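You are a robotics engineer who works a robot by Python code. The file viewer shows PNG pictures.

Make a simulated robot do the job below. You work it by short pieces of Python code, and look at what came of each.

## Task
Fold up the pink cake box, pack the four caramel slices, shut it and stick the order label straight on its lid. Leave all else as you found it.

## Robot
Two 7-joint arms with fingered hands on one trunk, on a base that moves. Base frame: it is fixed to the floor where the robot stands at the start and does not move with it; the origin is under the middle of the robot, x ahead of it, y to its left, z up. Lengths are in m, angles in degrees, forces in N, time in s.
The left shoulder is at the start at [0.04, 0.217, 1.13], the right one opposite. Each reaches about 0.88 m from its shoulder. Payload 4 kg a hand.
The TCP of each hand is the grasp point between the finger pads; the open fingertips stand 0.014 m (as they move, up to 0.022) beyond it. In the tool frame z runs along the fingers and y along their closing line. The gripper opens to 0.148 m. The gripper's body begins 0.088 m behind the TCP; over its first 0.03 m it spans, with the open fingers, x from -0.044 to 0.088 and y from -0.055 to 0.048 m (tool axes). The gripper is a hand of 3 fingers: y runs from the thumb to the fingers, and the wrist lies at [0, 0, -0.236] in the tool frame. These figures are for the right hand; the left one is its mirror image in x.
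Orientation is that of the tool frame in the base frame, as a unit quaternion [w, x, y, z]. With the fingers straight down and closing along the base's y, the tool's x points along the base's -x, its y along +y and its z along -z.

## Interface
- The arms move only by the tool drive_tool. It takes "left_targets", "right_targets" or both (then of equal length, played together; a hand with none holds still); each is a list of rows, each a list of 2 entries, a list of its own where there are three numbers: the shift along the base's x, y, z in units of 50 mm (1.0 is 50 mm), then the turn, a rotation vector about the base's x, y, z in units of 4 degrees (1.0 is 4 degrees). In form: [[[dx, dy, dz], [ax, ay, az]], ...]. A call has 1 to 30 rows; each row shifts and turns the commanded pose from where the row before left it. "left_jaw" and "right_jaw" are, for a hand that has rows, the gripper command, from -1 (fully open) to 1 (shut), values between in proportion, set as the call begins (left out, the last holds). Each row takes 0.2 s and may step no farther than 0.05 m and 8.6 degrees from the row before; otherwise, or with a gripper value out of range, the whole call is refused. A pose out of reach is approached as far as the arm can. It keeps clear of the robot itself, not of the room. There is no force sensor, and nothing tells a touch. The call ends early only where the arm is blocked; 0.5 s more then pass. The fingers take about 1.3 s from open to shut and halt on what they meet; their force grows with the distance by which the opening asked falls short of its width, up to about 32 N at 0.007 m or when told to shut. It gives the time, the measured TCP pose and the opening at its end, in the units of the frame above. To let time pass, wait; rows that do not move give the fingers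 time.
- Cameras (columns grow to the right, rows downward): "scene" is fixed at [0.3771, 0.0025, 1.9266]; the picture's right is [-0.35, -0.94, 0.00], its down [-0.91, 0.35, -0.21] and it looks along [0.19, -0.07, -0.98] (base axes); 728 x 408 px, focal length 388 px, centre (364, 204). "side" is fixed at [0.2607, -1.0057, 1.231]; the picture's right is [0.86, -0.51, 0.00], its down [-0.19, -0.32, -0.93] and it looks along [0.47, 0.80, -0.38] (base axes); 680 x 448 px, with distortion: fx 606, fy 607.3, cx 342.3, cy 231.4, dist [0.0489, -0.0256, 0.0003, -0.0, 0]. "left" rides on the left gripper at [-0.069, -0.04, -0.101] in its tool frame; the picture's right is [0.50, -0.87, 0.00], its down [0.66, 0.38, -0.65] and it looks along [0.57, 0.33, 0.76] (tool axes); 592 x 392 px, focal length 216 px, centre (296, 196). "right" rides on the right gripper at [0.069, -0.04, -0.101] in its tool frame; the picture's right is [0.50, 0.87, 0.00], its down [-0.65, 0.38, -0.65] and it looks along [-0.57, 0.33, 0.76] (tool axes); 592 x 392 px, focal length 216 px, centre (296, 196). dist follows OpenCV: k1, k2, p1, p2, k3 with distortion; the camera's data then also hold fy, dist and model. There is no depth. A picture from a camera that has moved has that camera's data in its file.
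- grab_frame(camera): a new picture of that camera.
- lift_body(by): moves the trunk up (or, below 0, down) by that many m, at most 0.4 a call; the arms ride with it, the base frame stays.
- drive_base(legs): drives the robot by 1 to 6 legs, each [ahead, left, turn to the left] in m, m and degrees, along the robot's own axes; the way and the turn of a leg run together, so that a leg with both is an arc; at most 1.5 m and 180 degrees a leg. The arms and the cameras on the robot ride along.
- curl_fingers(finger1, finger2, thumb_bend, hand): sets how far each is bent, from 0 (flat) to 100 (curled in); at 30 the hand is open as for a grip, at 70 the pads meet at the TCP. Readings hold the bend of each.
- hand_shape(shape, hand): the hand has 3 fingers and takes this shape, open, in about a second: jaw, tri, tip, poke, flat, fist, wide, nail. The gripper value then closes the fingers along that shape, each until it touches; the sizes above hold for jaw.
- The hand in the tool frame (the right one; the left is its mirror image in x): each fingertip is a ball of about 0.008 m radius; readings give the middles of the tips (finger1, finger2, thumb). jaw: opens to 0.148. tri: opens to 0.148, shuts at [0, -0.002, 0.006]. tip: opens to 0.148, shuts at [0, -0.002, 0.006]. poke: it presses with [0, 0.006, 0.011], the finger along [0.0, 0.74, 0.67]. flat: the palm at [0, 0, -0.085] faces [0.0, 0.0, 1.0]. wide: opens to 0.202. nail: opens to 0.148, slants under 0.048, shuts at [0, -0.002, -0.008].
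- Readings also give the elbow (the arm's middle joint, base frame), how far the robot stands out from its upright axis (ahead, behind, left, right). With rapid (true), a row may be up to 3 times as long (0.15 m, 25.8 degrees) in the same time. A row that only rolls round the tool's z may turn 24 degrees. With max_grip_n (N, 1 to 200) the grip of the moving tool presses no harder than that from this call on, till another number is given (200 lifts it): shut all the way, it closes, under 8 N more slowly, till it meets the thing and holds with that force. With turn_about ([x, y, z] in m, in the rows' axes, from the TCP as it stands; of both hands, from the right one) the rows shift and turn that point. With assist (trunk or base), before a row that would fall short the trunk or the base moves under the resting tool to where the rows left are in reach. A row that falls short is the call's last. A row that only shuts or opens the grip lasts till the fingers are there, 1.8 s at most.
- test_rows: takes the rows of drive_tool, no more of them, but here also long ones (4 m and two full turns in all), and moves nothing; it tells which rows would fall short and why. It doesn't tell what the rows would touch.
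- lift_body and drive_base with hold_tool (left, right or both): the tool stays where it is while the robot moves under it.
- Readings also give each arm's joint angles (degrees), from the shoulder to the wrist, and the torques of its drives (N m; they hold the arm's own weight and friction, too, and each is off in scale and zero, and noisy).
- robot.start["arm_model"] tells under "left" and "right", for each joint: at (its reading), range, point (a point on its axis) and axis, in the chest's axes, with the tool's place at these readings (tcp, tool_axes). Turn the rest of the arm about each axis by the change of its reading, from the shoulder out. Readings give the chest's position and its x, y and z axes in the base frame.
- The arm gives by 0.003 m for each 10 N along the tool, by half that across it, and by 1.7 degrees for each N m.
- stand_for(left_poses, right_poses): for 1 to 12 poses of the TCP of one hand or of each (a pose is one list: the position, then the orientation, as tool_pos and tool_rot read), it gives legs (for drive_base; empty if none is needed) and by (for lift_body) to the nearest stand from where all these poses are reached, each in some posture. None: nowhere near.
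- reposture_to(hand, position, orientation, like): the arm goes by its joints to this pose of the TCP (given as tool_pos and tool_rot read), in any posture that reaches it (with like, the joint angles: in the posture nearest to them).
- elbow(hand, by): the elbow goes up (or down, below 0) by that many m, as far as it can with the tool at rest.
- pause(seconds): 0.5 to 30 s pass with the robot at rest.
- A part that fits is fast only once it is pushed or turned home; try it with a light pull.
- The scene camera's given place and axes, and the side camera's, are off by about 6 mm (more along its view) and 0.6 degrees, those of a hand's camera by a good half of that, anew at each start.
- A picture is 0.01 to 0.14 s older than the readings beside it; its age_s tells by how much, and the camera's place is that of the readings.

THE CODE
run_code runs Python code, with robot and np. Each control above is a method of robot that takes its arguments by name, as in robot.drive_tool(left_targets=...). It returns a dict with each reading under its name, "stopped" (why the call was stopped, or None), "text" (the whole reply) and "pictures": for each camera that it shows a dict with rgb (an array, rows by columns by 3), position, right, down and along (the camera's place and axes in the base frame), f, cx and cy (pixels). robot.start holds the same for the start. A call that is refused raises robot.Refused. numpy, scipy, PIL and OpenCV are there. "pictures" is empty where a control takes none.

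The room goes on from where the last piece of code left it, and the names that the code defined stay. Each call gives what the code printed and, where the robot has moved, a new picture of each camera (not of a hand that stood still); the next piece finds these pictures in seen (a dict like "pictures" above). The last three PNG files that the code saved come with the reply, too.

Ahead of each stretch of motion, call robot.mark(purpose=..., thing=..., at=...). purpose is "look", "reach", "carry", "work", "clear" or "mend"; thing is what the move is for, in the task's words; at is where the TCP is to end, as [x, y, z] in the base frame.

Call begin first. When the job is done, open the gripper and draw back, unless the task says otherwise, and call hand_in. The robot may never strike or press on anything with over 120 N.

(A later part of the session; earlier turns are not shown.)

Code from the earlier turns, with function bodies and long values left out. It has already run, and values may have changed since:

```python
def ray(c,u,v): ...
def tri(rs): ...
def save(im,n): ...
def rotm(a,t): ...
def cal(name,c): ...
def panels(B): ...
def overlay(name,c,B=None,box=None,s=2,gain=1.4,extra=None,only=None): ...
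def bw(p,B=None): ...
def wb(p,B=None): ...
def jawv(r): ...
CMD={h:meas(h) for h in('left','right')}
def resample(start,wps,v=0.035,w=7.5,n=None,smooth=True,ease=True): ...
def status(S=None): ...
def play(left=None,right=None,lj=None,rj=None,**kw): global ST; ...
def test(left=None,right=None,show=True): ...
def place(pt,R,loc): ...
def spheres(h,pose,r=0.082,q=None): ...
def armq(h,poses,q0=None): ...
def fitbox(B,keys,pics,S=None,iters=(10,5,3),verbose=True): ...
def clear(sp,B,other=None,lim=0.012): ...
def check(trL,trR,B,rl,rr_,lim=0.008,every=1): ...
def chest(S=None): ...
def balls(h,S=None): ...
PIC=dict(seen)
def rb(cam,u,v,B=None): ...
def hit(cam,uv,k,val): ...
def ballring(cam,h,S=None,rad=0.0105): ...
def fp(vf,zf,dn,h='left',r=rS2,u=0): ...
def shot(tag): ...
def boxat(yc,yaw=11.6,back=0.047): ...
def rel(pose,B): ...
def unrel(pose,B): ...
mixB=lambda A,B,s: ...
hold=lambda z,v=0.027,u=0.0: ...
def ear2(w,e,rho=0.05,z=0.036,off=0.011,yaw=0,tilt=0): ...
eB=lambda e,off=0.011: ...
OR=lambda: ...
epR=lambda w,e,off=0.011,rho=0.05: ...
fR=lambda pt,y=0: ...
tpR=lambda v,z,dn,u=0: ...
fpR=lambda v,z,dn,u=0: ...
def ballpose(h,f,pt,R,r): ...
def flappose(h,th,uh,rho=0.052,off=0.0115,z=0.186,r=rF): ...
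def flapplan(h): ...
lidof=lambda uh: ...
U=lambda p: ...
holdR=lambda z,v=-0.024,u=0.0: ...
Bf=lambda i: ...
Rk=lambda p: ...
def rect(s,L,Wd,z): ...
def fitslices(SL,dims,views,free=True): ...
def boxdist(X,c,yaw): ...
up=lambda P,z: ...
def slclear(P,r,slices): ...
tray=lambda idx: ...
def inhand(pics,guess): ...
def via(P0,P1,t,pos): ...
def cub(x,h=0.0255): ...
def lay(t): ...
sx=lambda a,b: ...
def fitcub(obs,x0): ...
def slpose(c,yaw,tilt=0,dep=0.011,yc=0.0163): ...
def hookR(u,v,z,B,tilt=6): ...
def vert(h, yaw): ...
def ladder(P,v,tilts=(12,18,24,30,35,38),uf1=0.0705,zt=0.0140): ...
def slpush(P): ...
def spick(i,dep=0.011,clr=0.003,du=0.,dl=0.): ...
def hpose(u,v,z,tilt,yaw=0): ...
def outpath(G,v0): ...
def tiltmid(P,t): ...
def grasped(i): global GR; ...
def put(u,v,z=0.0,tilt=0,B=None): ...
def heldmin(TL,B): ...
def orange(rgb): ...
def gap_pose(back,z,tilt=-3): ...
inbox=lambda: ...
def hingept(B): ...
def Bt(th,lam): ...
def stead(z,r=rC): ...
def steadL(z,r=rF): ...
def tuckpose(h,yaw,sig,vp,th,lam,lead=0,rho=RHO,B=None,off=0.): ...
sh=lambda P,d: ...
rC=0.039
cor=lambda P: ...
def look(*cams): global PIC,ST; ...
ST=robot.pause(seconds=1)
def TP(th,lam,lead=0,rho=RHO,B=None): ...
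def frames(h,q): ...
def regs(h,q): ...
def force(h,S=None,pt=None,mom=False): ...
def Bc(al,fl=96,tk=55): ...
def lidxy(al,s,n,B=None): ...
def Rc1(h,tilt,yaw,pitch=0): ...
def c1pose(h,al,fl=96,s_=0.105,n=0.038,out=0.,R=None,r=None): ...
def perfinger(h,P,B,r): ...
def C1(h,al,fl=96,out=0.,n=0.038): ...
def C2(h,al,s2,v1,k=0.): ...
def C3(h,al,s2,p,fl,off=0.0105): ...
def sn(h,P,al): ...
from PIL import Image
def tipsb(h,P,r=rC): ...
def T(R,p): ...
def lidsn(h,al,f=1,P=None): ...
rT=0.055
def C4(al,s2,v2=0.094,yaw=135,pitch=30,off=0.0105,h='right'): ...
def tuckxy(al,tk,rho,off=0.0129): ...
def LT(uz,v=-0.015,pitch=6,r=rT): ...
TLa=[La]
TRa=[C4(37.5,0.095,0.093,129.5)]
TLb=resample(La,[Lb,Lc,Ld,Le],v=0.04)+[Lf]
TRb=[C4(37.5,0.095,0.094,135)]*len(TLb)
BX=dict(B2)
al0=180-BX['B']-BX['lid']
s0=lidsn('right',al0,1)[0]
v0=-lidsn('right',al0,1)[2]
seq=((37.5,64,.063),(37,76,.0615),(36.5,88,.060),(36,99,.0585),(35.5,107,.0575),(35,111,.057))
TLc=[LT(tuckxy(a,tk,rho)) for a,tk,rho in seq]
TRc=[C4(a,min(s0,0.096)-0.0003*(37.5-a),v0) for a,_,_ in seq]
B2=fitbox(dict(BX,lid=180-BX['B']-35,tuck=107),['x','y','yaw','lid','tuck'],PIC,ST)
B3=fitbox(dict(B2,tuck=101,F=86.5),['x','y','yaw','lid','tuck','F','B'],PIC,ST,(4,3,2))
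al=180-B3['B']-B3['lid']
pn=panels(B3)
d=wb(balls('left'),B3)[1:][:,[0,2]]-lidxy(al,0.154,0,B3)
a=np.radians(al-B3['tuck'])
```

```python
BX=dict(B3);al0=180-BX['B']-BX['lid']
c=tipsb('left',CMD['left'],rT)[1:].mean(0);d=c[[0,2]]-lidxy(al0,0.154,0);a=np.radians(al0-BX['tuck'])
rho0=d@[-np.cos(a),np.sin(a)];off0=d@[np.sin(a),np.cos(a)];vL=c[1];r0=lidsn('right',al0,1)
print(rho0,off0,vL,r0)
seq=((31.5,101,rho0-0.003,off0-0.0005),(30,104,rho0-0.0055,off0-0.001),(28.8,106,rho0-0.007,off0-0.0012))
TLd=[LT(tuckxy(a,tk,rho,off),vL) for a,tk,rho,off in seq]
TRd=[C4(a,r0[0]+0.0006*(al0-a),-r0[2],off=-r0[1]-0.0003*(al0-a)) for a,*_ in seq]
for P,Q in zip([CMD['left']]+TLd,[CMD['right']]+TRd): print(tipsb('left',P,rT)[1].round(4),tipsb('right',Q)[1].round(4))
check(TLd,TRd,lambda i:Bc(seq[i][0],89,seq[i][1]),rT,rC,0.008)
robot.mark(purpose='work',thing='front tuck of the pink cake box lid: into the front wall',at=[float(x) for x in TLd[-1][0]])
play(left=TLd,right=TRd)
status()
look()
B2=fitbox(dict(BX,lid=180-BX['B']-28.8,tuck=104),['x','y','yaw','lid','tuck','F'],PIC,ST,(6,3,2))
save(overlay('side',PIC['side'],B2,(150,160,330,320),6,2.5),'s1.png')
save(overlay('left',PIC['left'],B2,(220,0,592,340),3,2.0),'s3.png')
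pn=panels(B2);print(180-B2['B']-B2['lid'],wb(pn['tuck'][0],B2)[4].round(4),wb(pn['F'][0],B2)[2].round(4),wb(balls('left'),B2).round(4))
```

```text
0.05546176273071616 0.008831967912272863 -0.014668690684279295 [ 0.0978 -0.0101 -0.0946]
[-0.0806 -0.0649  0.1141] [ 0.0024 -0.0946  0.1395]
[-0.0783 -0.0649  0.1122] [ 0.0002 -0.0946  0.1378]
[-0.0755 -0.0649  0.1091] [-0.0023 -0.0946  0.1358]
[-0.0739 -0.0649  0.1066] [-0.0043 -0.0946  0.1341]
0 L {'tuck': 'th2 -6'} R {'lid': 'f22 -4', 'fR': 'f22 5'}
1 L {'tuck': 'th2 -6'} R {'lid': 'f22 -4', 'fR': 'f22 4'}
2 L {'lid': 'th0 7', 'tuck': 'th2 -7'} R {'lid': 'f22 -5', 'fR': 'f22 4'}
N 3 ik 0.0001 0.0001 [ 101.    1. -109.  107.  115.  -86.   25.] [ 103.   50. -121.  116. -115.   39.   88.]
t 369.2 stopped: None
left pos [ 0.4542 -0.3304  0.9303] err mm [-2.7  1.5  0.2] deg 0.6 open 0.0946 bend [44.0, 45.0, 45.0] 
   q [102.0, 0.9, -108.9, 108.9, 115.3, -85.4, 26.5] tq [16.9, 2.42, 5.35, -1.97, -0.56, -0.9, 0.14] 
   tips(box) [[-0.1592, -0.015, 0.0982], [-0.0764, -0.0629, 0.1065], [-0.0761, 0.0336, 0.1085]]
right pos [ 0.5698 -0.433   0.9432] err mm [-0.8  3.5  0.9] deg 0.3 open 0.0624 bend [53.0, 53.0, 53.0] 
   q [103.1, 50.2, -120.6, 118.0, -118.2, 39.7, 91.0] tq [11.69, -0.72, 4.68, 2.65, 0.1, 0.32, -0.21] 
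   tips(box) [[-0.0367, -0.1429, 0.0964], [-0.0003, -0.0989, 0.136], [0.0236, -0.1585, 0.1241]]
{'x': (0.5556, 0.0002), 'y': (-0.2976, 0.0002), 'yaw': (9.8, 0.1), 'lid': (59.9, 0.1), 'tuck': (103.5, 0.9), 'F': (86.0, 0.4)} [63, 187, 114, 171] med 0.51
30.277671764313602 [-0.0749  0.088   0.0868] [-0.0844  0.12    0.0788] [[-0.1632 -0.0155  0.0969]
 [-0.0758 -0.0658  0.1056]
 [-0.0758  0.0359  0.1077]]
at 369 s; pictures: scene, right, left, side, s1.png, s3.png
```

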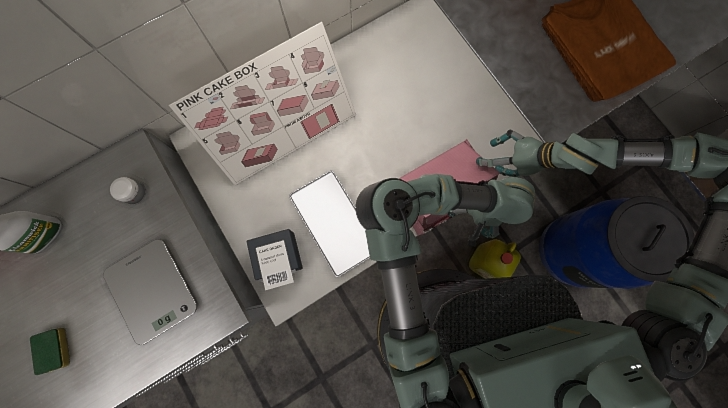

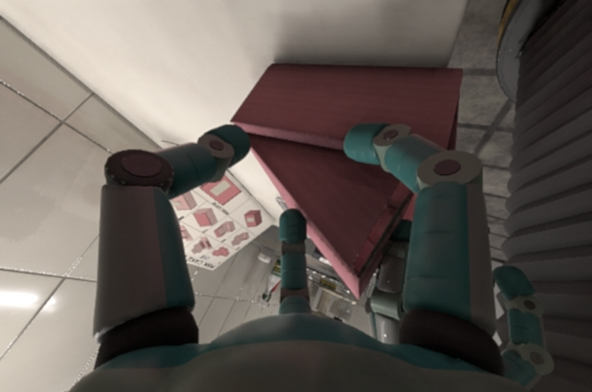

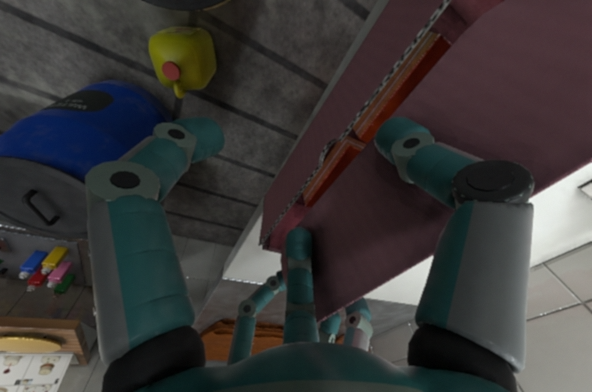

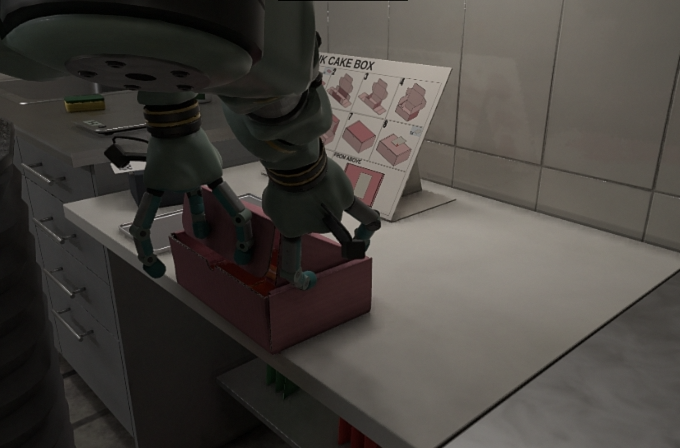

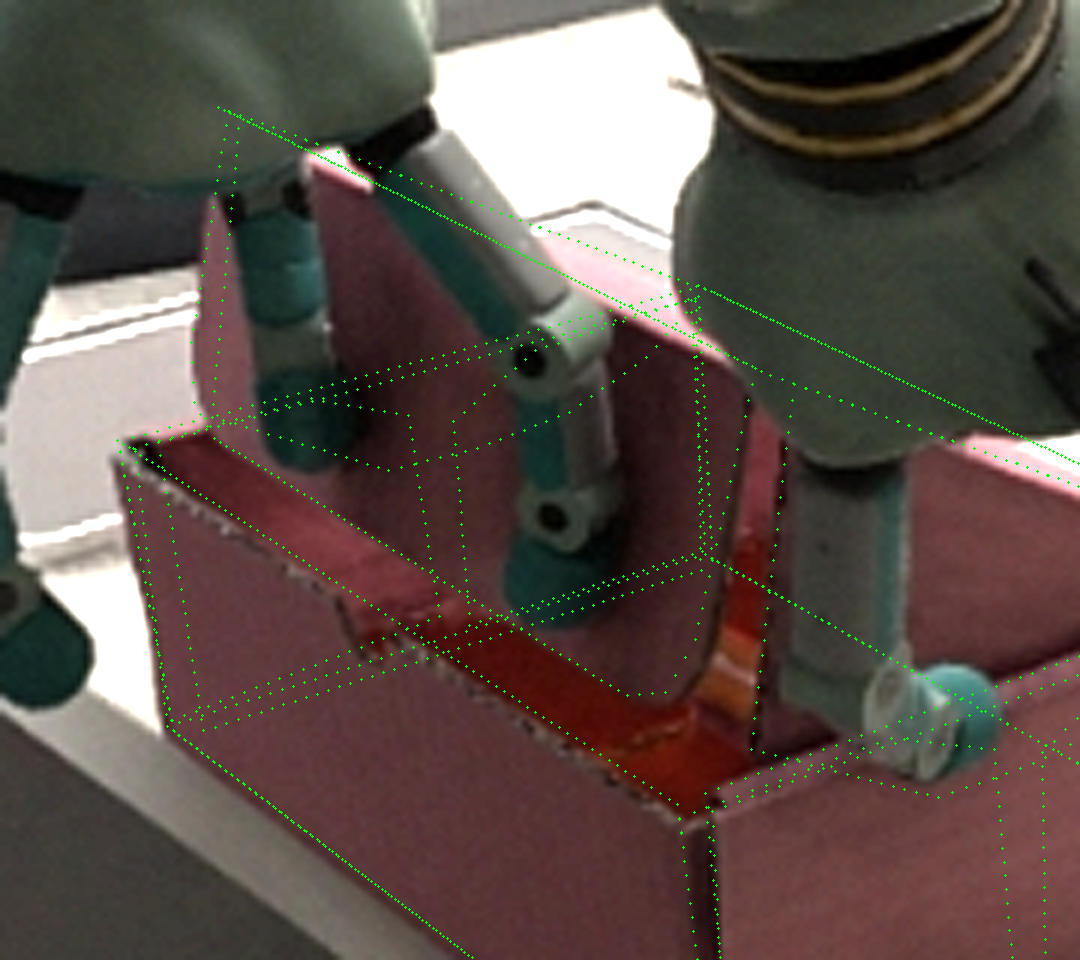

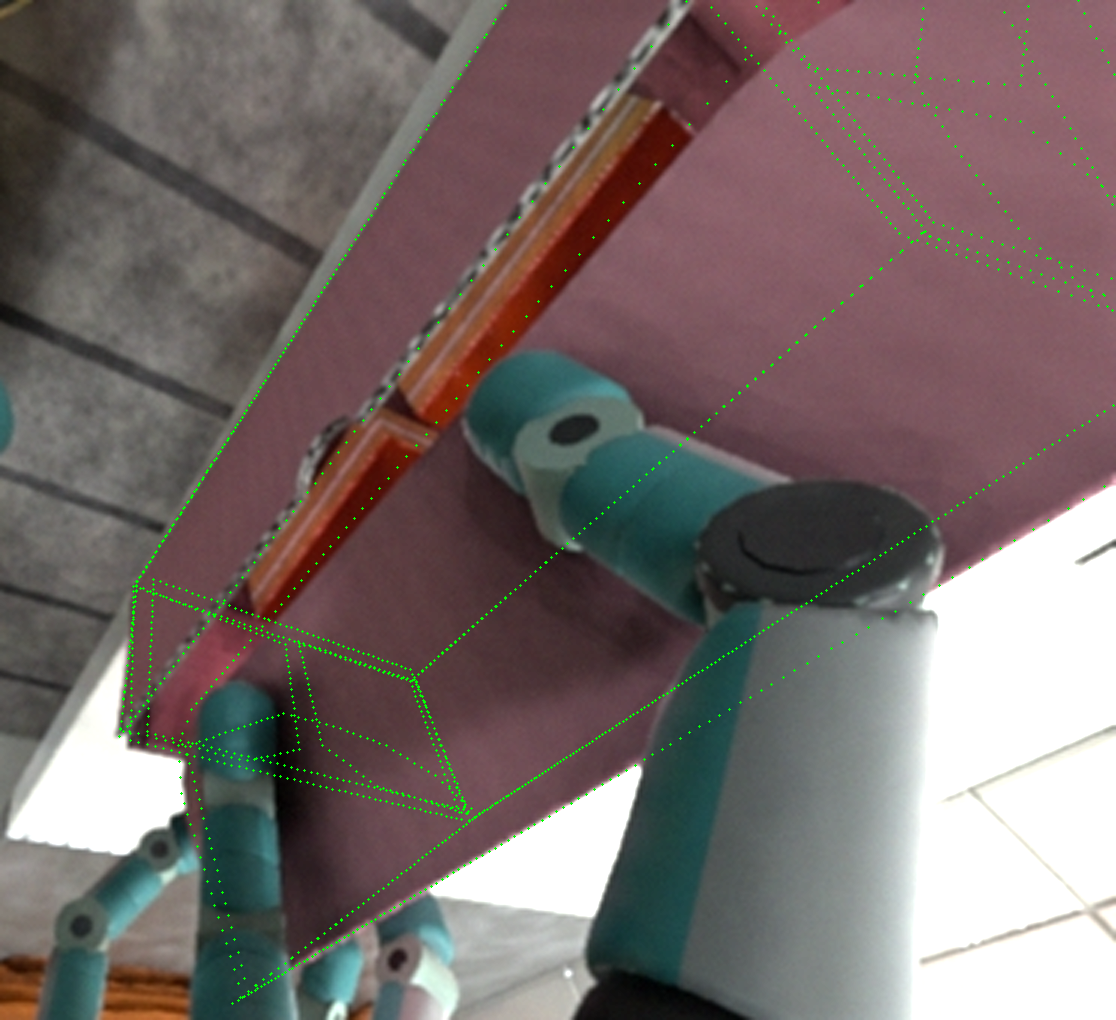

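```python
seq=((26.5,106,rho0-0.010,off0-0.0012),(24,105,rho0-0.014,off0-0.0012),(21.5,103,rho0-0.019,off0-0.0012),(20,101,rho0-0.022,off0-0.0012))
TLe=[LT(tuckxy(a,tk,rho,off),vL) for a,tk,rho,off in seq]
TRe=[C4(a,r0[0]+0.0003*(al0-a)+0.001,-r0[2],off=-r0[1]-0.0012) for a,*_ in seq]
for P,Q in zip([CMD['left']]+TLe,[CMD['right']]+TRe): print(tipsb('left',P,rT)[1].round(4),tipsb('right',Q)[:2].round(4).tolist())
check(TLe,TRe,lambda i:Bc(seq[i][0],89,seq[i][1]),rT,rC,0.008)
robot.mark(purpose='work',thing='front tuck of the pink cake box lid: into the front wall',at=[float(x) for x in TLe[-1][0]])
play(left=TLe,right=TRe)
status()
look()
B2=fitbox(dict(B2,lid=180-BX['B']-21,tuck=99),['x','y','yaw','lid','tuck','F'],PIC,ST,(6,3,2))
save(overlay('side',PIC['side'],B2,(150,160,400,370),4,2.5),'s1.png')
pn=panels(B2);print(180-B2['B']-B2['lid'],wb(pn['tuck'][0],B2)[4].round(4),wb(pn['F'][0],B2)[2].round(4),wb(balls('left'),B2).round(4),wb(balls('right'),B2).round(4))
```

```text
[-0.0739 -0.0649  0.1066] [[-0.04, -0.1429, 0.0931], [-0.0043, -0.0946, 0.1341]]
[-0.0744 -0.0649  0.1034] [[-0.0427, -0.1429, 0.0899], [-0.0069, -0.0946, 0.1309]]
[-0.0755 -0.0649  0.1009] [[-0.0456, -0.1429, 0.0864], [-0.0098, -0.0946, 0.1274]]
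[-0.077  -0.0649  0.0995] [[-0.0484, -0.1429, 0.0828], [-0.0126, -0.0946, 0.1237]]
[-0.0783 -0.0649  0.0988] [[-0.0499, -0.1429, 0.0805], [-0.0142, -0.0946, 0.1215]]
0 L {'lid': 'th1 5', 'tuck': 'th2 -6'} R {'lid': 'f22 -5', 'fR': 'f22 4'}
1 L {'lid': 'th1 3', 'tuck': 'th2 -6'} R {'lid': 'f22 -5', 'fR': 'f22 4'}
2 L {'lid': 'th1 1', 'tuck': 'th2 -6'} R {'lid': 'f22 -5', 'fR': 'f22 4'}
3 L {'lid': 'th1 1', 'tuck': 'th2 -6'} R {'lid': 'f22 -5', 'fR': 'f22 4'}
N 4 ik 0.0 0.0002 [ 100.    0. -109.  107.  114.  -85.   26.] [ 101.   51. -121.  118. -120.   39.   91.]
t 370.6 stopped: None
left pos [ 0.4503 -0.331   0.9223] err mm [-2.3  1.6  0.1] deg 0.4 open 0.0947 bend [44.0, 44.0, 45.0] 
   q [101.1, 0.4, -109.5, 109.1, 114.0, -85.0, 27.3] tq [17.55, 2.5, 4.88, -2.64, -0.92, -1.11, 0.11] 
   tips(box) [[-0.1631, -0.0146, 0.0902], [-0.0806, -0.063, 0.0986], [-0.0797, 0.0335, 0.1005]]
right pos [ 0.5617 -0.4342  0.9329] err mm [0.9 4.  3.2] deg 0.7 open 0.0628 bend [53.0, 53.0, 53.0] 
   q [101.2, 51.1, -120.3, 119.3, -122.0, 39.5, 93.3] tq [10.3, -0.41, 2.49, 2.75, 0.34, 0.75, -0.38] 
   tips(box) [[-0.0448, -0.1425, 0.086], [-0.0113, -0.0979, 0.125], [0.0154, -0.1583, 0.1138]]
{'x': (0.555, 0.0001), 'y': (-0.2975, 0.0002), 'yaw': (9.8, 0.1), 'lid': (67.4, 0.2), 'tuck': (98.8, 1.4), 'F': (86.2, 0.5)} [66, 180, 144, 164] med 0.47
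22.776258445384272 [-0.0804  0.088   0.0678] [-0.0843  0.12    0.0788] [[-0.1665 -0.0153  0.0889]
 [-0.0794 -0.0662  0.0978]
 [-0.0788  0.0355  0.0996]] [[-0.0469 -0.1433  0.0835]
 [-0.0109 -0.0952  0.1255]
 [ 0.0179 -0.1601  0.1134]]
at 371 s; pictures: scene, right, left, side, s1.png
```

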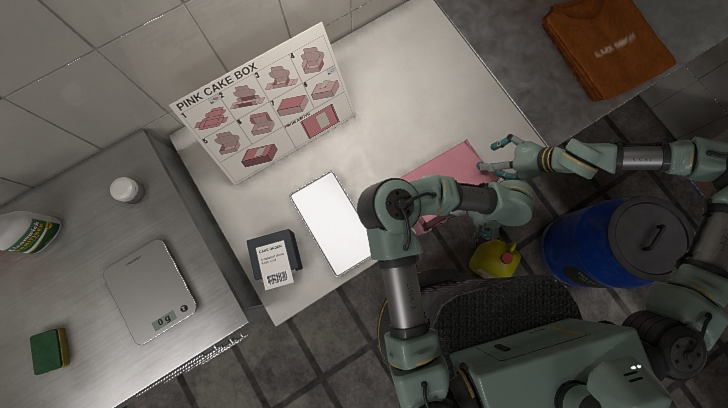

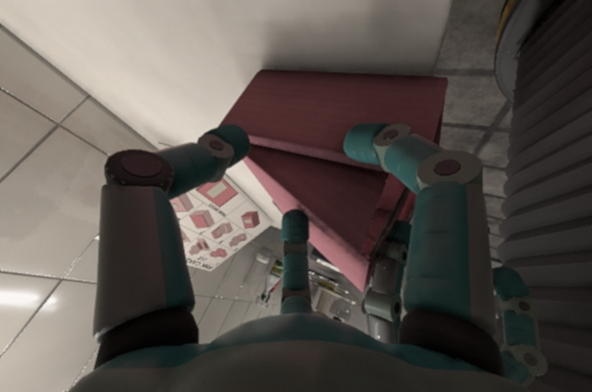

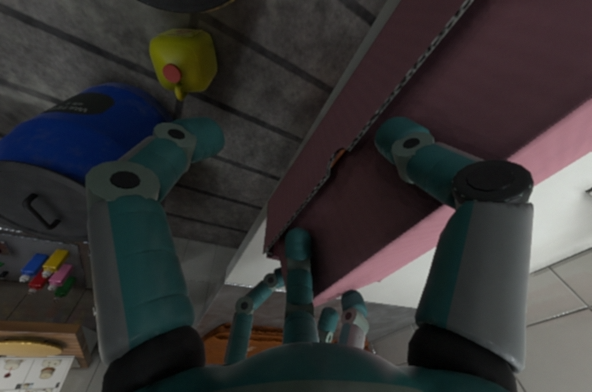

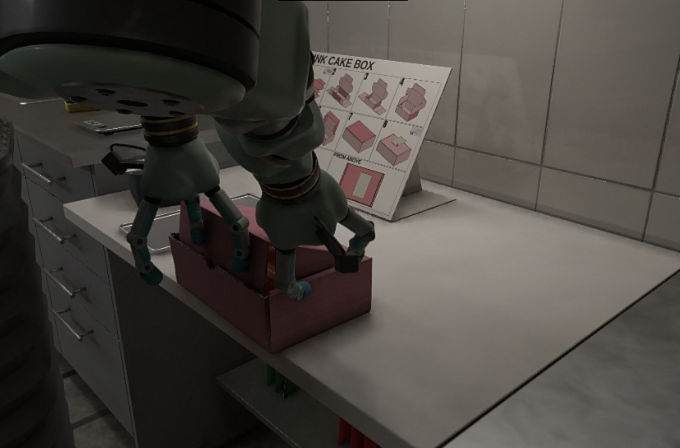

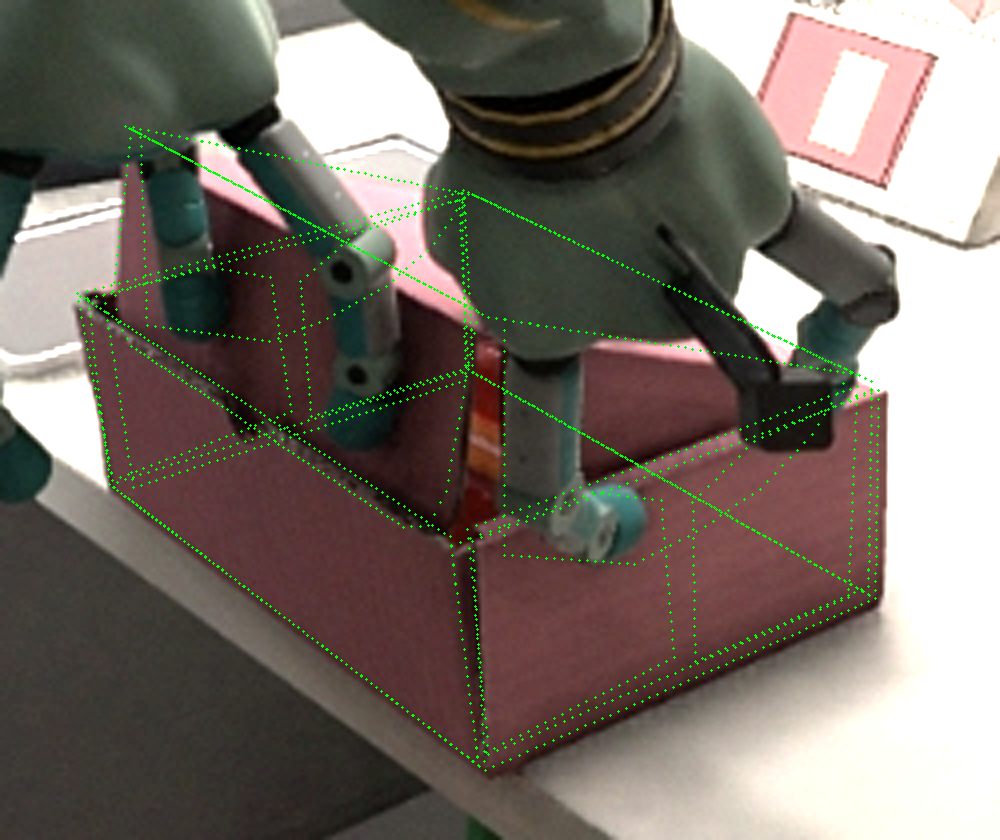

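```python
BX=dict(B2)
im=Image.fromarray(PIC['scene']['rgb']).crop((230,215,320,305)).resize((900,900),Image.BICUBIC);im.save('s1.png')
im=Image.fromarray(np.clip(PIC['side']['rgb']*1.6,0,255).astype(np.uint8)).crop((330,100,450,225)).resize((960,1000),Image.BICUBIC);im.save('s2.png')
import glob,os
print(sorted(glob.glob('*.png'))[:80])
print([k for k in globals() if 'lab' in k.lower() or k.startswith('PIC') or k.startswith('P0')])
im=Image.fromarray(np.clip(robot.start['pictures']['side']['rgb']*1.8,0,255).astype(np.uint8)).crop((95,140,215,220)).resize((1200,800),Image.BICUBIC);im.save('s3.png')
```

```text
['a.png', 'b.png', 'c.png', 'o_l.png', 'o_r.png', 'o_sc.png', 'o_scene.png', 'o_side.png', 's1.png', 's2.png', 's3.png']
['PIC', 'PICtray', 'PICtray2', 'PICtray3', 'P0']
at 371 s; pictures: s1.png, s2.png, s3.png
```

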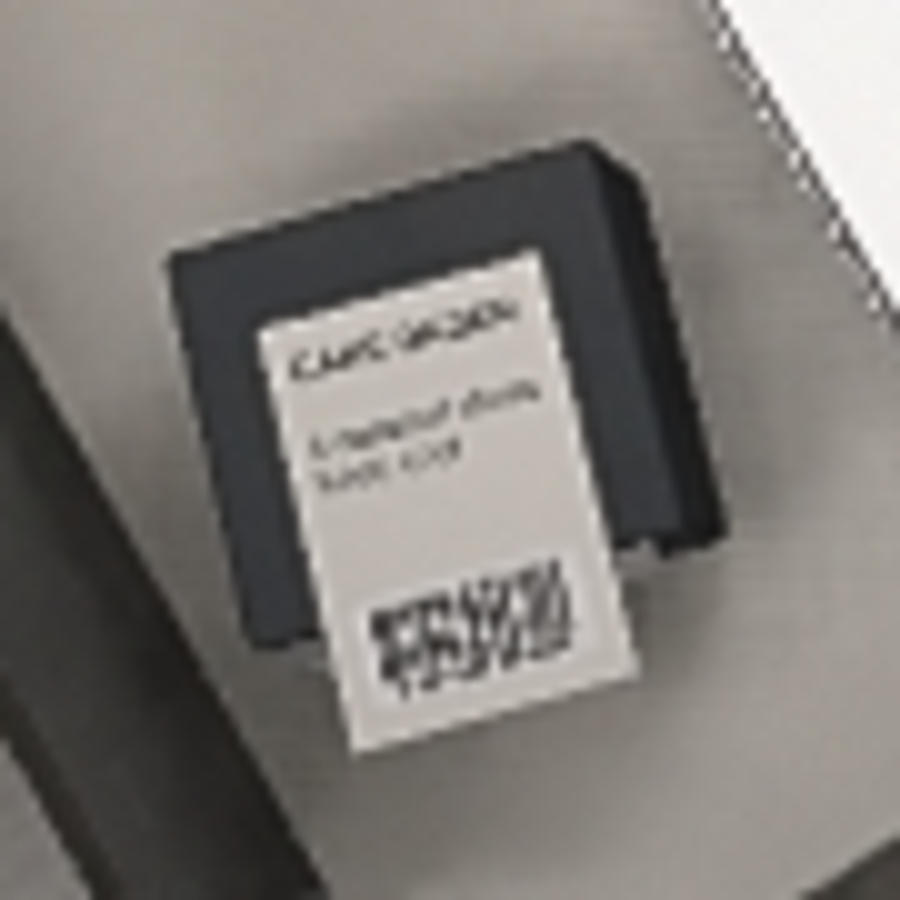

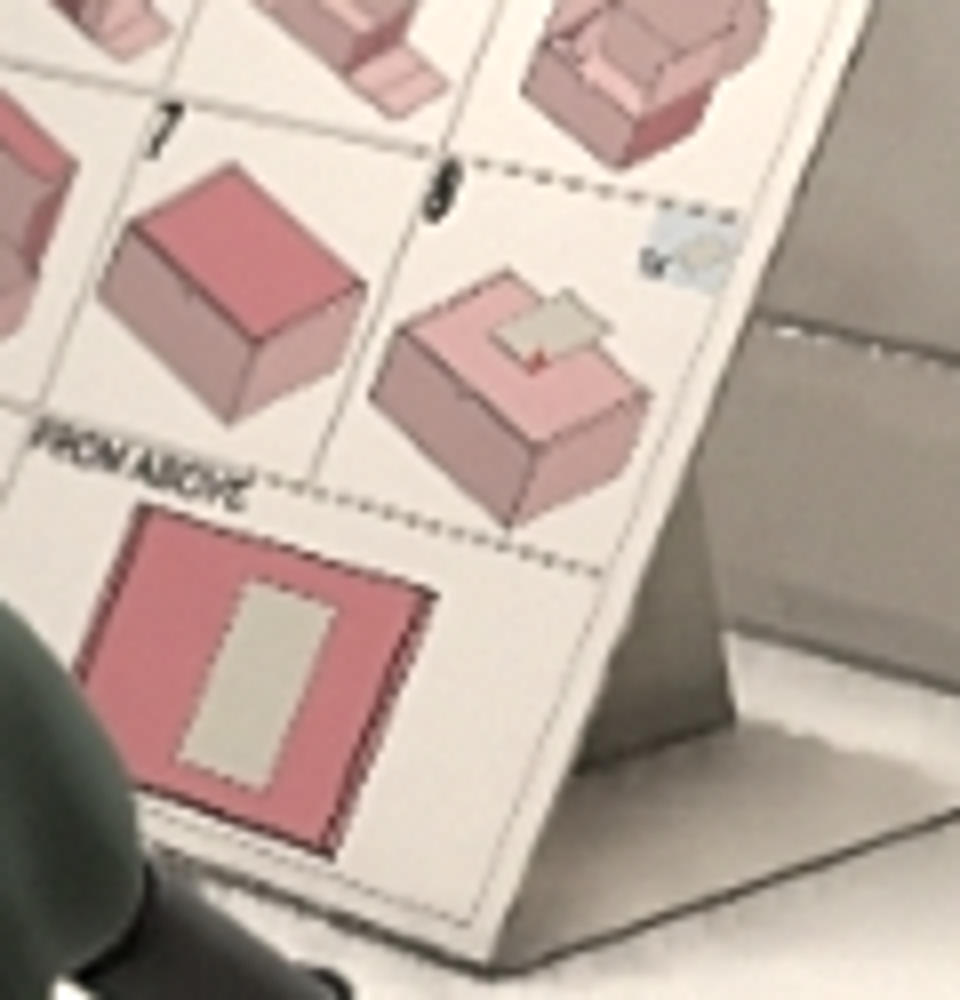

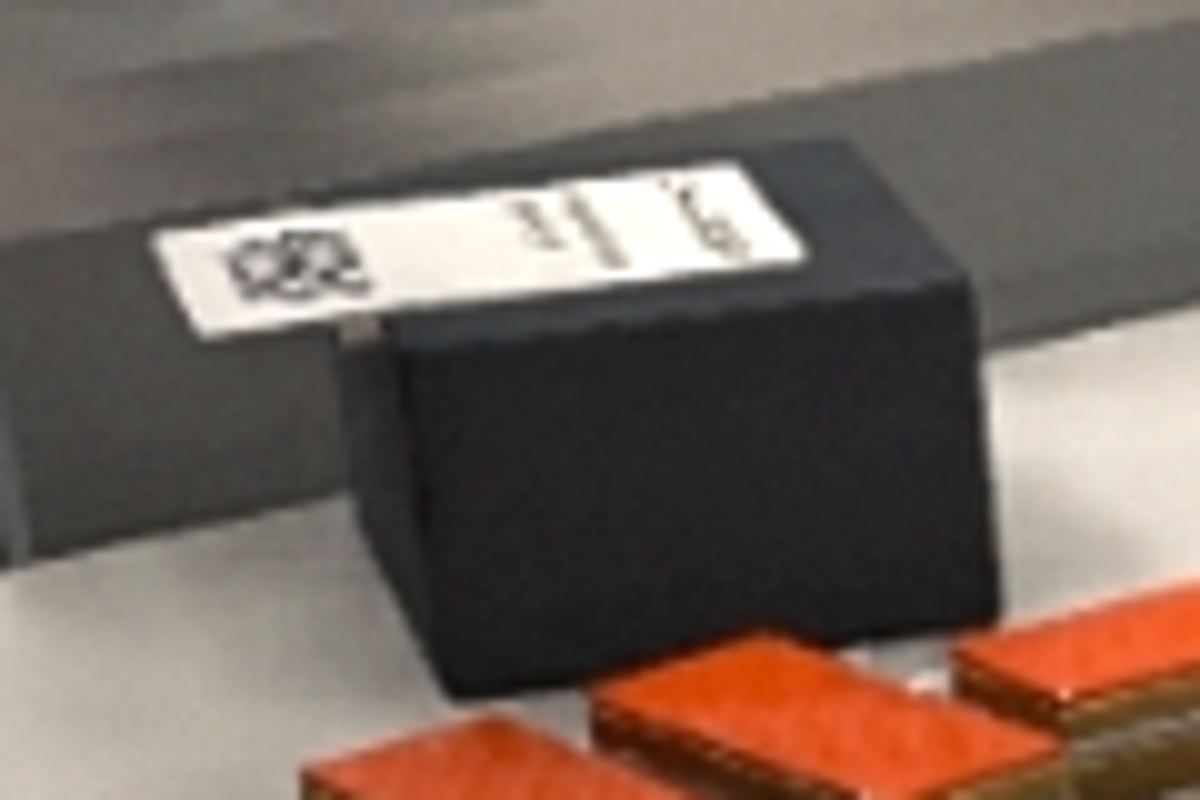

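```python
al0=180-BX['B']-BX['lid'];r0=lidsn('right',al0,1);print(r0,hingept(BX))
cur=tipsb('left',CMD['left'],rT)[1:].mean(0);print(cur)
uW=-0.079-0.0024-0.05*np.tan(np.radians(90-BX['F']))-0.0105;print(uW)
TLf=[LT([cur[0]-0.007,cur[2]],vL),LT([-0.102,cur[2]-0.002],-0.013,7.5),LT([-0.110,0.083],-0.008,10),LT([-0.108,0.063],-0.003,12.5),LT([uW-0.005,0.053],0,14),LT([uW-0.002,0.050],0,14),LT([uW-0.002,0.050],0,14)]
als=(20,17,12.5,7.5,3,-0.5,-2)
TRf=[C4(a,0.101,-r0[2],off=o) for a,o in zip(als,(0.0085,0.009,0.009,0.009,0.009,0.0085,0.008))]
for P,Q in zip([CMD['left']]+TLf,[CMD['right']]+TRf): print(tipsb('left',P,rT)[:2].round(4).tolist(),tipsb('right',Q)[:2].round(4).tolist())
check(TLf,TRf,lambda i:Bc(als[i],89,min(97,88+als[i]/2)),rT,rC,0.008)
_=test(left=TLf,right=TRf)
```

```text
[ 0.1032 -0.0038 -0.0949] [0.0792 0.078 ]
[-0.0788 -0.0152  0.0988]
-0.0952393701167651
[[-0.1653, -0.0154, 0.0897], [-0.0787, -0.0654, 0.0988]] [[-0.0501, -0.1434, 0.0805], [-0.0145, -0.0949, 0.1215]]
[[-0.1723, -0.0147, 0.0897], [-0.0858, -0.0649, 0.0988]] [[-0.0485, -0.1432, 0.0796], [-0.0128, -0.0949, 0.1205]]
[[-0.1883, -0.013, 0.0855], [-0.102, -0.0632, 0.0968]] [[-0.0505, -0.1432, 0.0752], [-0.0148, -0.0949, 0.1161]]
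[[-0.1957, -0.008, 0.0679], [-0.11, -0.0582, 0.083]] [[-0.0532, -0.1432, 0.0677], [-0.0175, -0.0949, 0.1086]]
[[-0.1929, -0.003, 0.0442], [-0.108, -0.0532, 0.063]] [[-0.0555, -0.1432, 0.0592], [-0.0198, -0.0949, 0.1001]]
[[-0.1847, -0.0, 0.032], [-0.1002, -0.0502, 0.053]] [[-0.0569, -0.1432, 0.0513], [-0.0212, -0.0949, 0.0923]]
[[-0.1817, -0.0, 0.029], [-0.0972, -0.0502, 0.05]] [[-0.0576, -0.1432, 0.0447], [-0.0219, -0.0949, 0.0856]]
[[-0.1817, -0.0, 0.029], [-0.0972, -0.0502, 0.05]] [[-0.0578, -0.1432, 0.0415], [-0.022, -0.0949, 0.0825]]
0 L {'F': 'f22 7', 'tuck': 'th2 -2'} R {'lid': 'f22 -6', 'fR': 'f22 4'}
1 L {} R {'lid': 'f22 -5', 'fR': 'f22 4'}
2 L {} R {'lid': 'f22 -5', 'fR': 'f22 4'}
3 L {} R {'lid': 'f22 -6', 'fR': 'f22 4'}
4 L {'F': 'th2 4'} R {'lid': 'f22 -6', 'fR': 'f22 3'}
5 L {'F': 'th2 1', 'tuck': 'th2 8'} R {'lid': 'f22 -6', 'fR': 'f22 3', 'iR': 'f22 5'}
6 L {'F': 'th2 1'} R {'lid': 'f22 -7', 'fR': 'f22 3', 'iR': 'f22 4'}
N 7 ik 0.0001 0.0003 [  98.   -4. -117.  114.   99.  -85.   42.] [  95.   51. -121.  117. -128.   37.   96.]
every row is in reach
left fingertips at the last pose, as now bent (base frame): [[0.378, -0.328, 0.851], [0.464, -0.361, 0.871], [0.449, -0.267, 0.871]]
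right fingertips at the last pose, as now bent (base frame): [[0.525, -0.448, 0.863], [0.551, -0.398, 0.902], [0.586, -0.454, 0.891]]
at 371 s; pictures: scene, side
```

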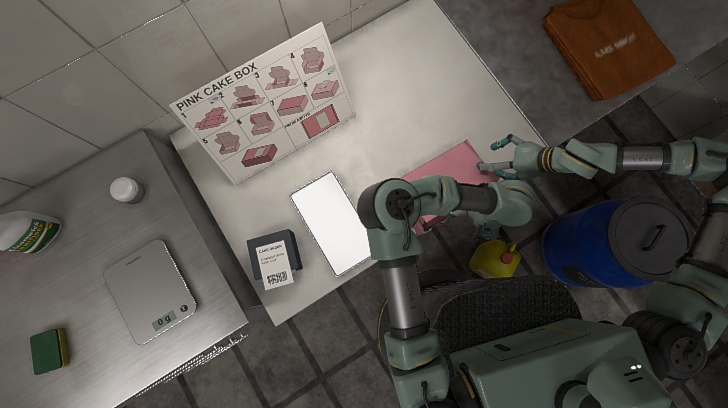

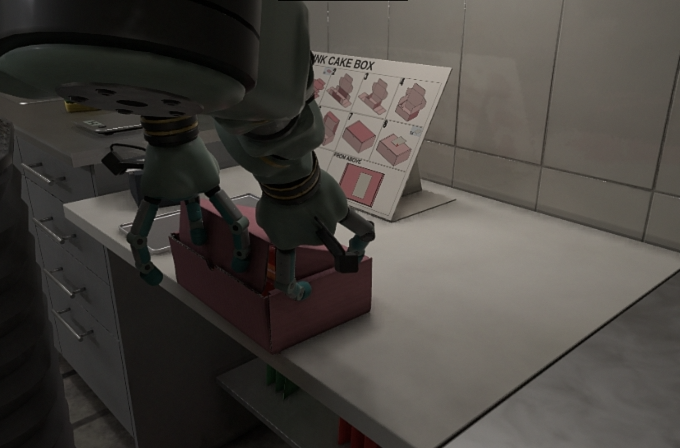

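```python
als=(19,16,11.5,7,3,-0.5,-2)
TRf=[C4(a,0.103,-r0[2],off=o) for a,o in zip(als,(0.0090,0.009,0.0085,0.008,0.008,0.0075,0.0065))]
robot.mark(purpose='work',thing='pink cake box lid: press it shut',at=[float(x) for x in TRf[-1][0]])
play(left=TLf,right=TRf)
status()
look()
B2=fitbox(dict(BX,lid=180-BX['B']-0,tuck=88),['x','y','yaw','lid','B','F'],PIC,ST,(6,3,2))
save(overlay('side',PIC['side'],B2,(150,160,400,370),4,2.5),'s1.png')
Image.fromarray(np.clip(PIC['side']['rgb']*2.2,0,255).astype(np.uint8)).crop((150,160,400,370)).resize((1000,840),Image.BICUBIC).save('s2.png')
print(180-B2['B']-B2['lid'],wb(balls('left'),B2).round(4),wb(balls('right'),B2).round(4))
```

```text
t 372.6 stopped: None
left pos [ 0.4286 -0.3187  0.8704] err mm [-3.   2.1  1.1] deg 0.4 open 0.0956 bend [44.0, 44.0, 44.0] 
   q [97.8, -4.3, -117.3, 115.7, 99.4, -85.4, 43.0] tq [14.89, 1.26, 4.99, 0.47, -0.01, -0.34, -0.11] 
   tips(box) [[-0.1807, 0.0006, 0.0308], [-0.0992, -0.0469, 0.0511], [-0.0996, 0.0487, 0.0526]]
right pos [ 0.5481 -0.437   0.8924] err mm [-3.3  2.8  3.3] deg 1.2 open 0.0633 bend [53.0, 53.0, 53.0] 
   q [95.2, 51.8, -120.8, 119.3, -129.9, 36.7, 98.0] tq [10.69, -1.4, 2.92, 0.07, -0.49, 0.54, -0.1] 
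   tips(box) [[-0.0588, -0.1432, 0.0454], [-0.0264, -0.0986, 0.0855], [0.0014, -0.1589, 0.073]]
{'x': (0.5548, 0.0001), 'y': (-0.2965, 0.0003), 'yaw': (9.1, 0.1), 'lid': (87.7, 0.5), 'B': (90.6, 0.4), 'F': (87.8, 0.2)} [110, 130, 125, 196] med 0.70
1.7054800422877463 [[-0.1833 -0.0024  0.0291]
 [-0.0969 -0.0516  0.0505]
 [-0.0984  0.0492  0.052 ]] [[-0.0591 -0.1452  0.0429]
 [-0.0247 -0.0968  0.086 ]
 [ 0.006  -0.1614  0.0727]]
at 373 s; pictures: scene, right, left, side, s1.png, s2.png
```

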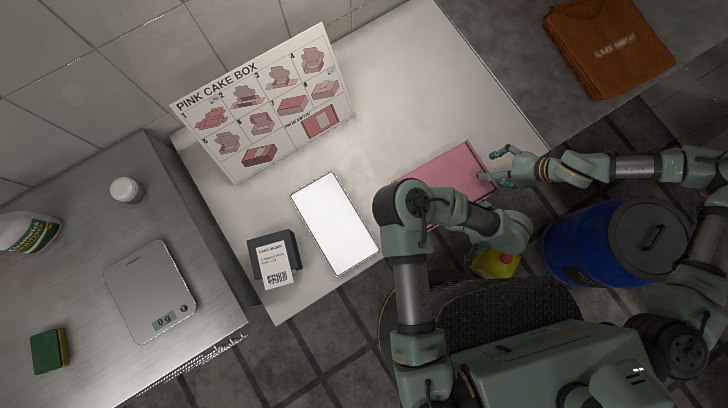

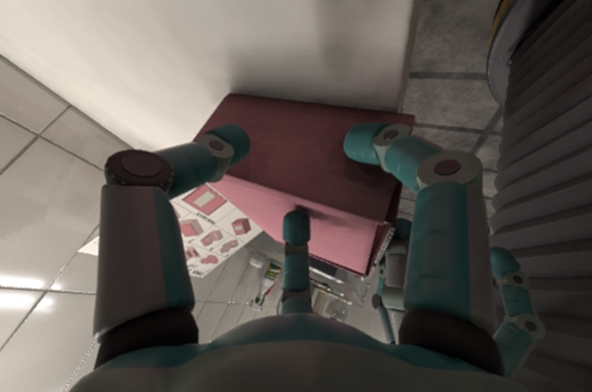

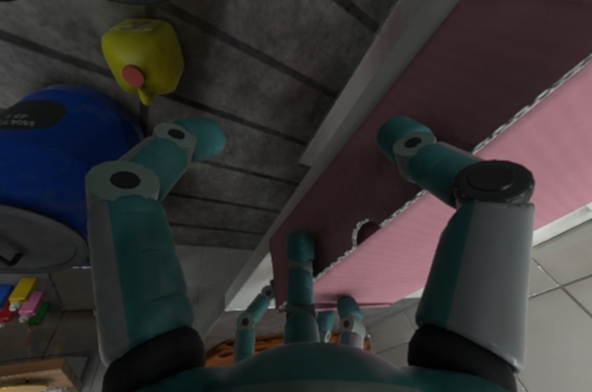

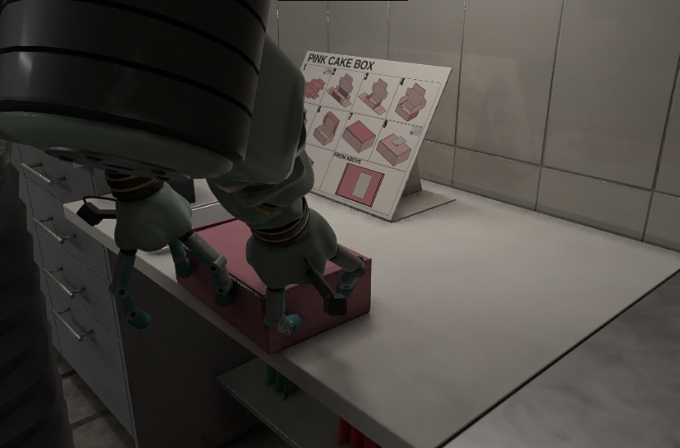

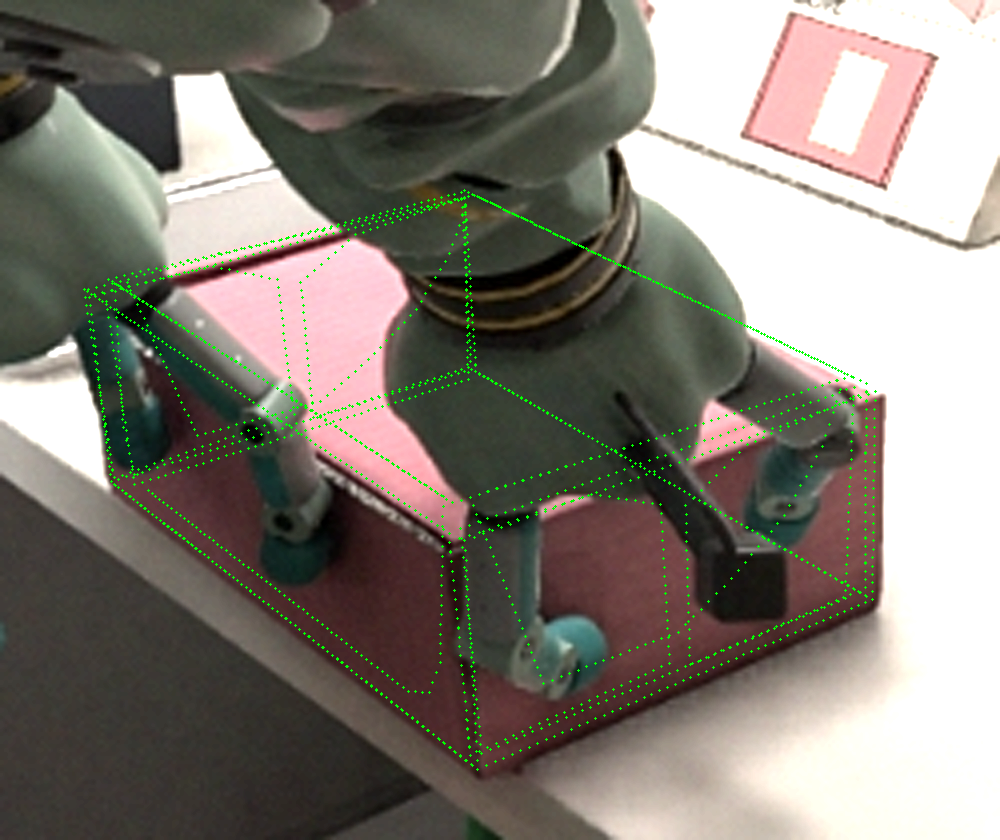

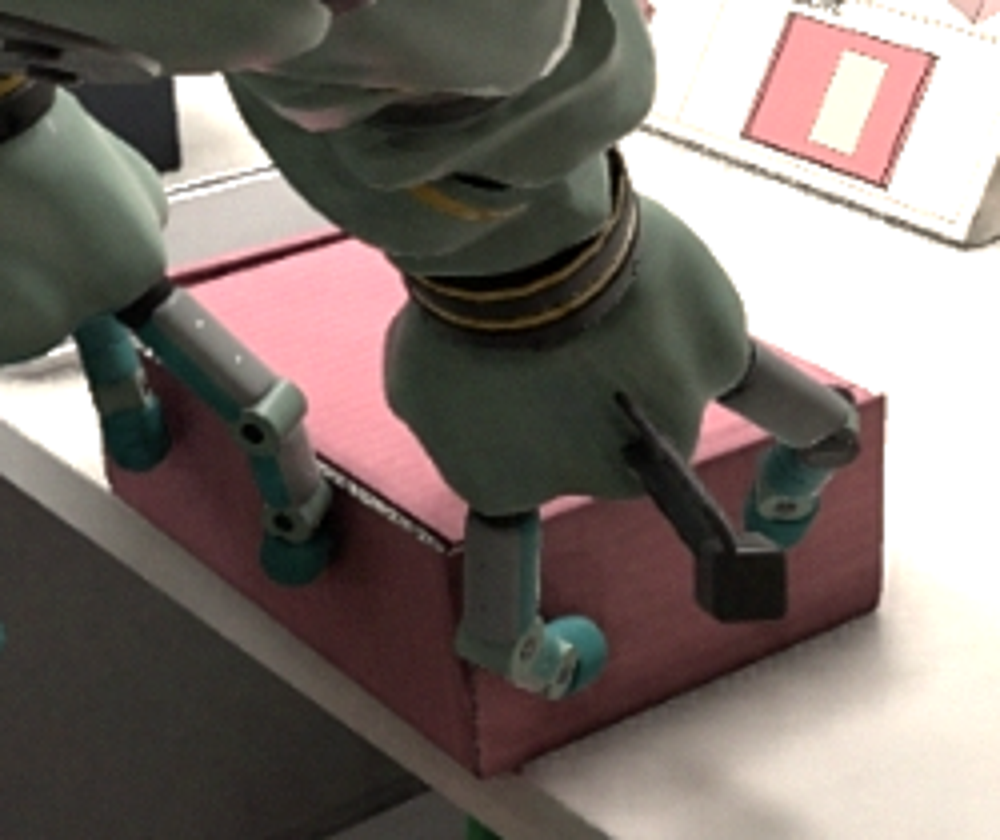

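```python
cs=cal('scene',PIC['scene']);cd=cal('side',robot.start['pictures']['side'])
sc={'FL':(352,753),'FR':(642,678),'BR':(540,250),'BL':(256,328)}
sd={'FL':(150,233),'FR':(197,340),'BR':(810,258),'BL':(738,160)}
LC={}
for k in sc:
    a=(230+sc[k][0]/10-0.5,215+sc[k][1]/10-0.5);b=(95+sd[k][0]/10-0.5,140+sd[k][1]/10-0.5)
    r=tri([(cs['position'],ray(cs,*a)),(cd['position'],ray(cd,*b))]) if not isinstance(ray(cs,*a),tuple) else tri([ray(cs,*a),ray(cd,*b)])
    print(k,r);LC[k]=r[0] if isinstance(r,tuple) else r
pr={'FRt':((662,556),(403,352)),'BRt':((592,142),(968,280)),'BLt':((170,256),(845,140))}
for k,(a,b) in pr.items():
    a=(230+a[0]/10-0.5,215+a[1]/10-0.5);b=(95+b[0]/10-0.5,140+b[1]/10-0.5)
    r=tri([(cs['position'],ray(cs,*a)),(cd['position'],ray(cd,*b))]) if not isinstance(ray(cs,*a),tuple) else tri([ray(cs,*a),ray(cd,*b)])
    print(k,r)
```

```text
FL (array([0.4573, 0.2486, 0.894 ]), [np.float64(0.0019795910491144943), np.float64(0.001979591049114642)])
FR (array([0.45  , 0.1721, 0.8927]), [np.float64(0.0011540587742527024), np.float64(0.0011540587742526725)])
BR (array([0.5648, 0.1622, 0.8947]), [np.float64(0.0019361359314884), np.float64(0.0019361359314883527)])
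BL (array([0.5717, 0.239 , 0.8957]), [np.float64(0.0015342356440215573), np.float64(0.0015342356440213925)])
FRt (array([0.4812, 0.1574, 0.8888]), [np.float64(0.0016796320411385942), np.float64(0.0016796320411386146)])
BRt (array([0.5888, 0.1404, 0.892 ]), [np.float64(0.0012754133497878903), np.float64(0.0012754133497876424)])
BLt (array([0.5987, 0.2556, 0.8925]), [np.float64(0.001570875573073703), np.float64(0.0015708755730737421)])
at 373 s; pictures: none, as the robot has not moved
```

```python
for k in sc:
    a=(230+sc[k][0]/10,215+sc[k][1]/10);b=(95+sd[k][0]/10,140+sd[k][1]/10)
    r=tri([ray(cs,*a),ray(cd,*b)]) if isinstance(ray(cs,*a),tuple) else tri([(cs['position'],ray(cs,*a)),(cd['position'],ray(cd,*b))]);LC[k]=r[0];print(k,r[0],round(r[1][0],4))
LCc=np.mean(list(LC.values()),0);ax=(LC['BR']+LC['BL']-LC['FR']-LC['FL'])/2;ay=(LC['FL']+LC['BL']-LC['FR']-LC['BR'])/2
psi=np.degrees(np.arctan2(ax[1],ax[0]));print(LCc,np.linalg.norm(ax),np.linalg.norm(ay),psi,np.degrees(np.arctan2(-ay[0],ay[1])))
def Rlab(psi,pit=0): return rotm([0,0,1],np.radians(psi))@rotm([0,1,0],np.radians(pit))
def Rhand(delta,pitch=0):  # in the label's frame: thumb on top
    return rotm([0,0,1],np.radians(delta))@rotm([0,1,0],np.radians(pitch))@np.array([[0,-1,0],[0,0,-1],[1,0,0.]]).T
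def labpose(Rl,c,delta,g=0.012,L=0.1145):
    return place(c+Rl@[-L/2+g,0,0],Rl@Rhand(delta),np.array([0,-0.003,0.007]))
def toB(P): return P
for delta in(0,-15,-30):
    Pp=labpose(Rlab(psi),LCc,delta)
    for d in(0.05,0.08,0.11):
        Bd=dict(BX,lid=90,tuck=88,fL=89,fR=89,x=bw([d,0,0])[0],y=bw([d,0,0])[1])
        Rl=Rlab(BX['yaw'],13);far=bw([0.057,0,0.081],Bd);Pl=labpose(Rl,far-Rl@[0.057,0,0],delta)
        P0_=LT([uW+d,0.05],0,14)
        t1=resample(P0_,[up(sh(P0_,[-0.03,0.02,0]),0.08),via(P0_,Pp,0.5,[0.46,-0.03,1.0]),(Pp[0]+Pp[1]@[0,-0.02,-0.05],Pp[1]),Pp])
        t2=resample(Pp,[up(Pp,0.05),up(Pl,0.05),Pl])
        q,e=armq('left',[P0_]+t1+t2);c0,Rc=chest()
        sp=spheres('left',Pl,0.011,q[-1]);X=np.array([s[1] for s in sp]);rr2=np.array([s[2] for s in sp])
        xf=((X-c0)@Rc)[:,0]-rr2;m=(np.abs(((X-c0)@Rc)[:,1])<0.2)&(X[:,2]-rr2<1.1)
        print(delta,d,'err',e.max().round(4),'qpick',q[len(t1)].round(0),'qplace',q[-1].round(0),'front',xf[m].min().round(3),sp[np.flatnonzero(m)[xf[m].argmin()]][0],clear(sp,Bd,None,0.004))
print(ST['text'][-900:])
```

```text
FL [0.4569 0.2478 0.8931] 0.0009
FR [0.4495 0.1713 0.8918] 0.0
BR [0.5643 0.1613 0.8937] 0.0008
BL [0.5713 0.2382 0.8946] 0.0004
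[0.5105 0.2046 0.8933] 0.11507237867313616 0.07706697189324328 -4.88022655159345 -5.338291265571966
0 0.05 err 0.1121 qpick [  61.   83. -142.  113.  -49. -102.    5.] qplace [  42.    2.  -86.  108.   26. -153.  -36.] front 0.201 wrist {'F': 'f11 -1', 'lid': 'f21 -2', 'tuck': 'f21 -1'}
0 0.08 err 0.1127 qpick [  61.   83. -142.  113.  -49. -102.    5.] qplace [  47.    4.  -88.  105.   29. -149.  -34.] front 0.23 wrist {'F': 'f11 -1', 'lid': 'f21 -2', 'tuck': 'f21 -1'}
0 0.11 err 0.1128 qpick [  61.   83. -142.  113.  -49. -102.    5.] qplace [  52.    5.  -90.  102.   31. -143.  -33.] front 0.253 fore {'F': 'f11 -1', 'lid': 'f21 -2', 'tuck': 'f21 -1'}
-15 0.05 err 0.1193 qpick [  65.   86. -144.  102.  -72.  -91.   16.] qplace [  49.   12.  -95.  118.   19. -134.  -41.] front 0.193 wrist {'F': 'f10 -5', 'lid': 'f11 -5', 'tuck': 'f11 -4'}
-15 0.08 err 0.12 qpick [  65.   86. -144.  102.  -72.  -91.   16.] qplace [  54.   13.  -97.  115.   20. -129.  -39.] front 0.222 wrist {'F': 'f10 -5', 'lid': 'f11 -5', 'tuck': 'f11 -4'}
-15 0.11 err 0.1198 qpick [  65.   86. -144.  102.  -72.  -91.   16.] qplace [  58.   14.  -99.  112.   21. -123.  -39.] front 0.251 wrist {'F': 'f10 -5', 'lid': 'f11 -5', 'tuck': 'f11 -4'}
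-30 0.05 err 0.1207 qpick [  50.   86. -124.   89.  -92.  -89.   33.] qplace [  50.   22.  -97.  124.    2. -106.  -53.] front 0.201 wrist {'F': 'f10 -2', 'lid': 'f10 -11', 'tuck': 'f10 -6'}
-30 0.08 err 0.1193 qpick [  54.   86. -128.   89.  -92.  -89.   33.] qplace [  56.   23. -100.  120.    4. -102.  -50.] front 0.23 wrist {'F': 'f10 -2', 'lid': 'f10 -11', 'tuck': 'f10 -6'}
-30 0.11 err 0.1179 qpick [  58.   86. -132.   89.  -91.  -90.   33.] qplace [  61.   24. -103.  116.    5.  -97.  -47.] front 0.259 wrist {'F': 'f10 -2', 'lid': 'f10 -11', 'tuck': 'f10 -6'}
 1.26, 4.99, 0.47, -0.01, -0.34, -0.11]
left_elbow: [0.4864, -0.1132, 1.2375]
right_tool_pos: [0.5481, -0.437, 0.8924]
right_tool_rot: [0.299, -0.476, 0.822, 0.091]
right_opening: 0.0633
right_shape: jaw
right_bend: [53.0, 53.0, 53.0]
right_fingertips: [[0.0339, 0.0199, 0.0058], [-0.0343, 0.0203, 0.0049], [-0.0011, -0.0385, 0.0065]]
right_joint angles: [95.2, 51.8, -120.8, 119.3, -129.9, 36.7, 98.0]
right_joint torques: [10.69, -1.4, 2.92, 0.07, -0.49, 0.54, -0.1]
right_elbow: [0.3145, -0.7489, 1.2072]
left joints allow a turn about the tool's z of: [220.0, -130.0]
right joints allow a turn about the tool's z of: [140.0, -310.0]
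trunk travel left (down, up): [-0.37, 0.136]
robot x, y, heading: [0.0736, -0.2386, -5.1]
stands out: [0.547, 0.276, 0.276, 0.565]
chest position: [0.0732, -0.2389, 1.1992]
chest axes: [[0.9962, -0.0875, -0.0025], [0.0875, 0.9962, 0.0019], [0.0023, -0.0021, 1.0]]
at 373 s; pictures: none, as the robot has not moved
```

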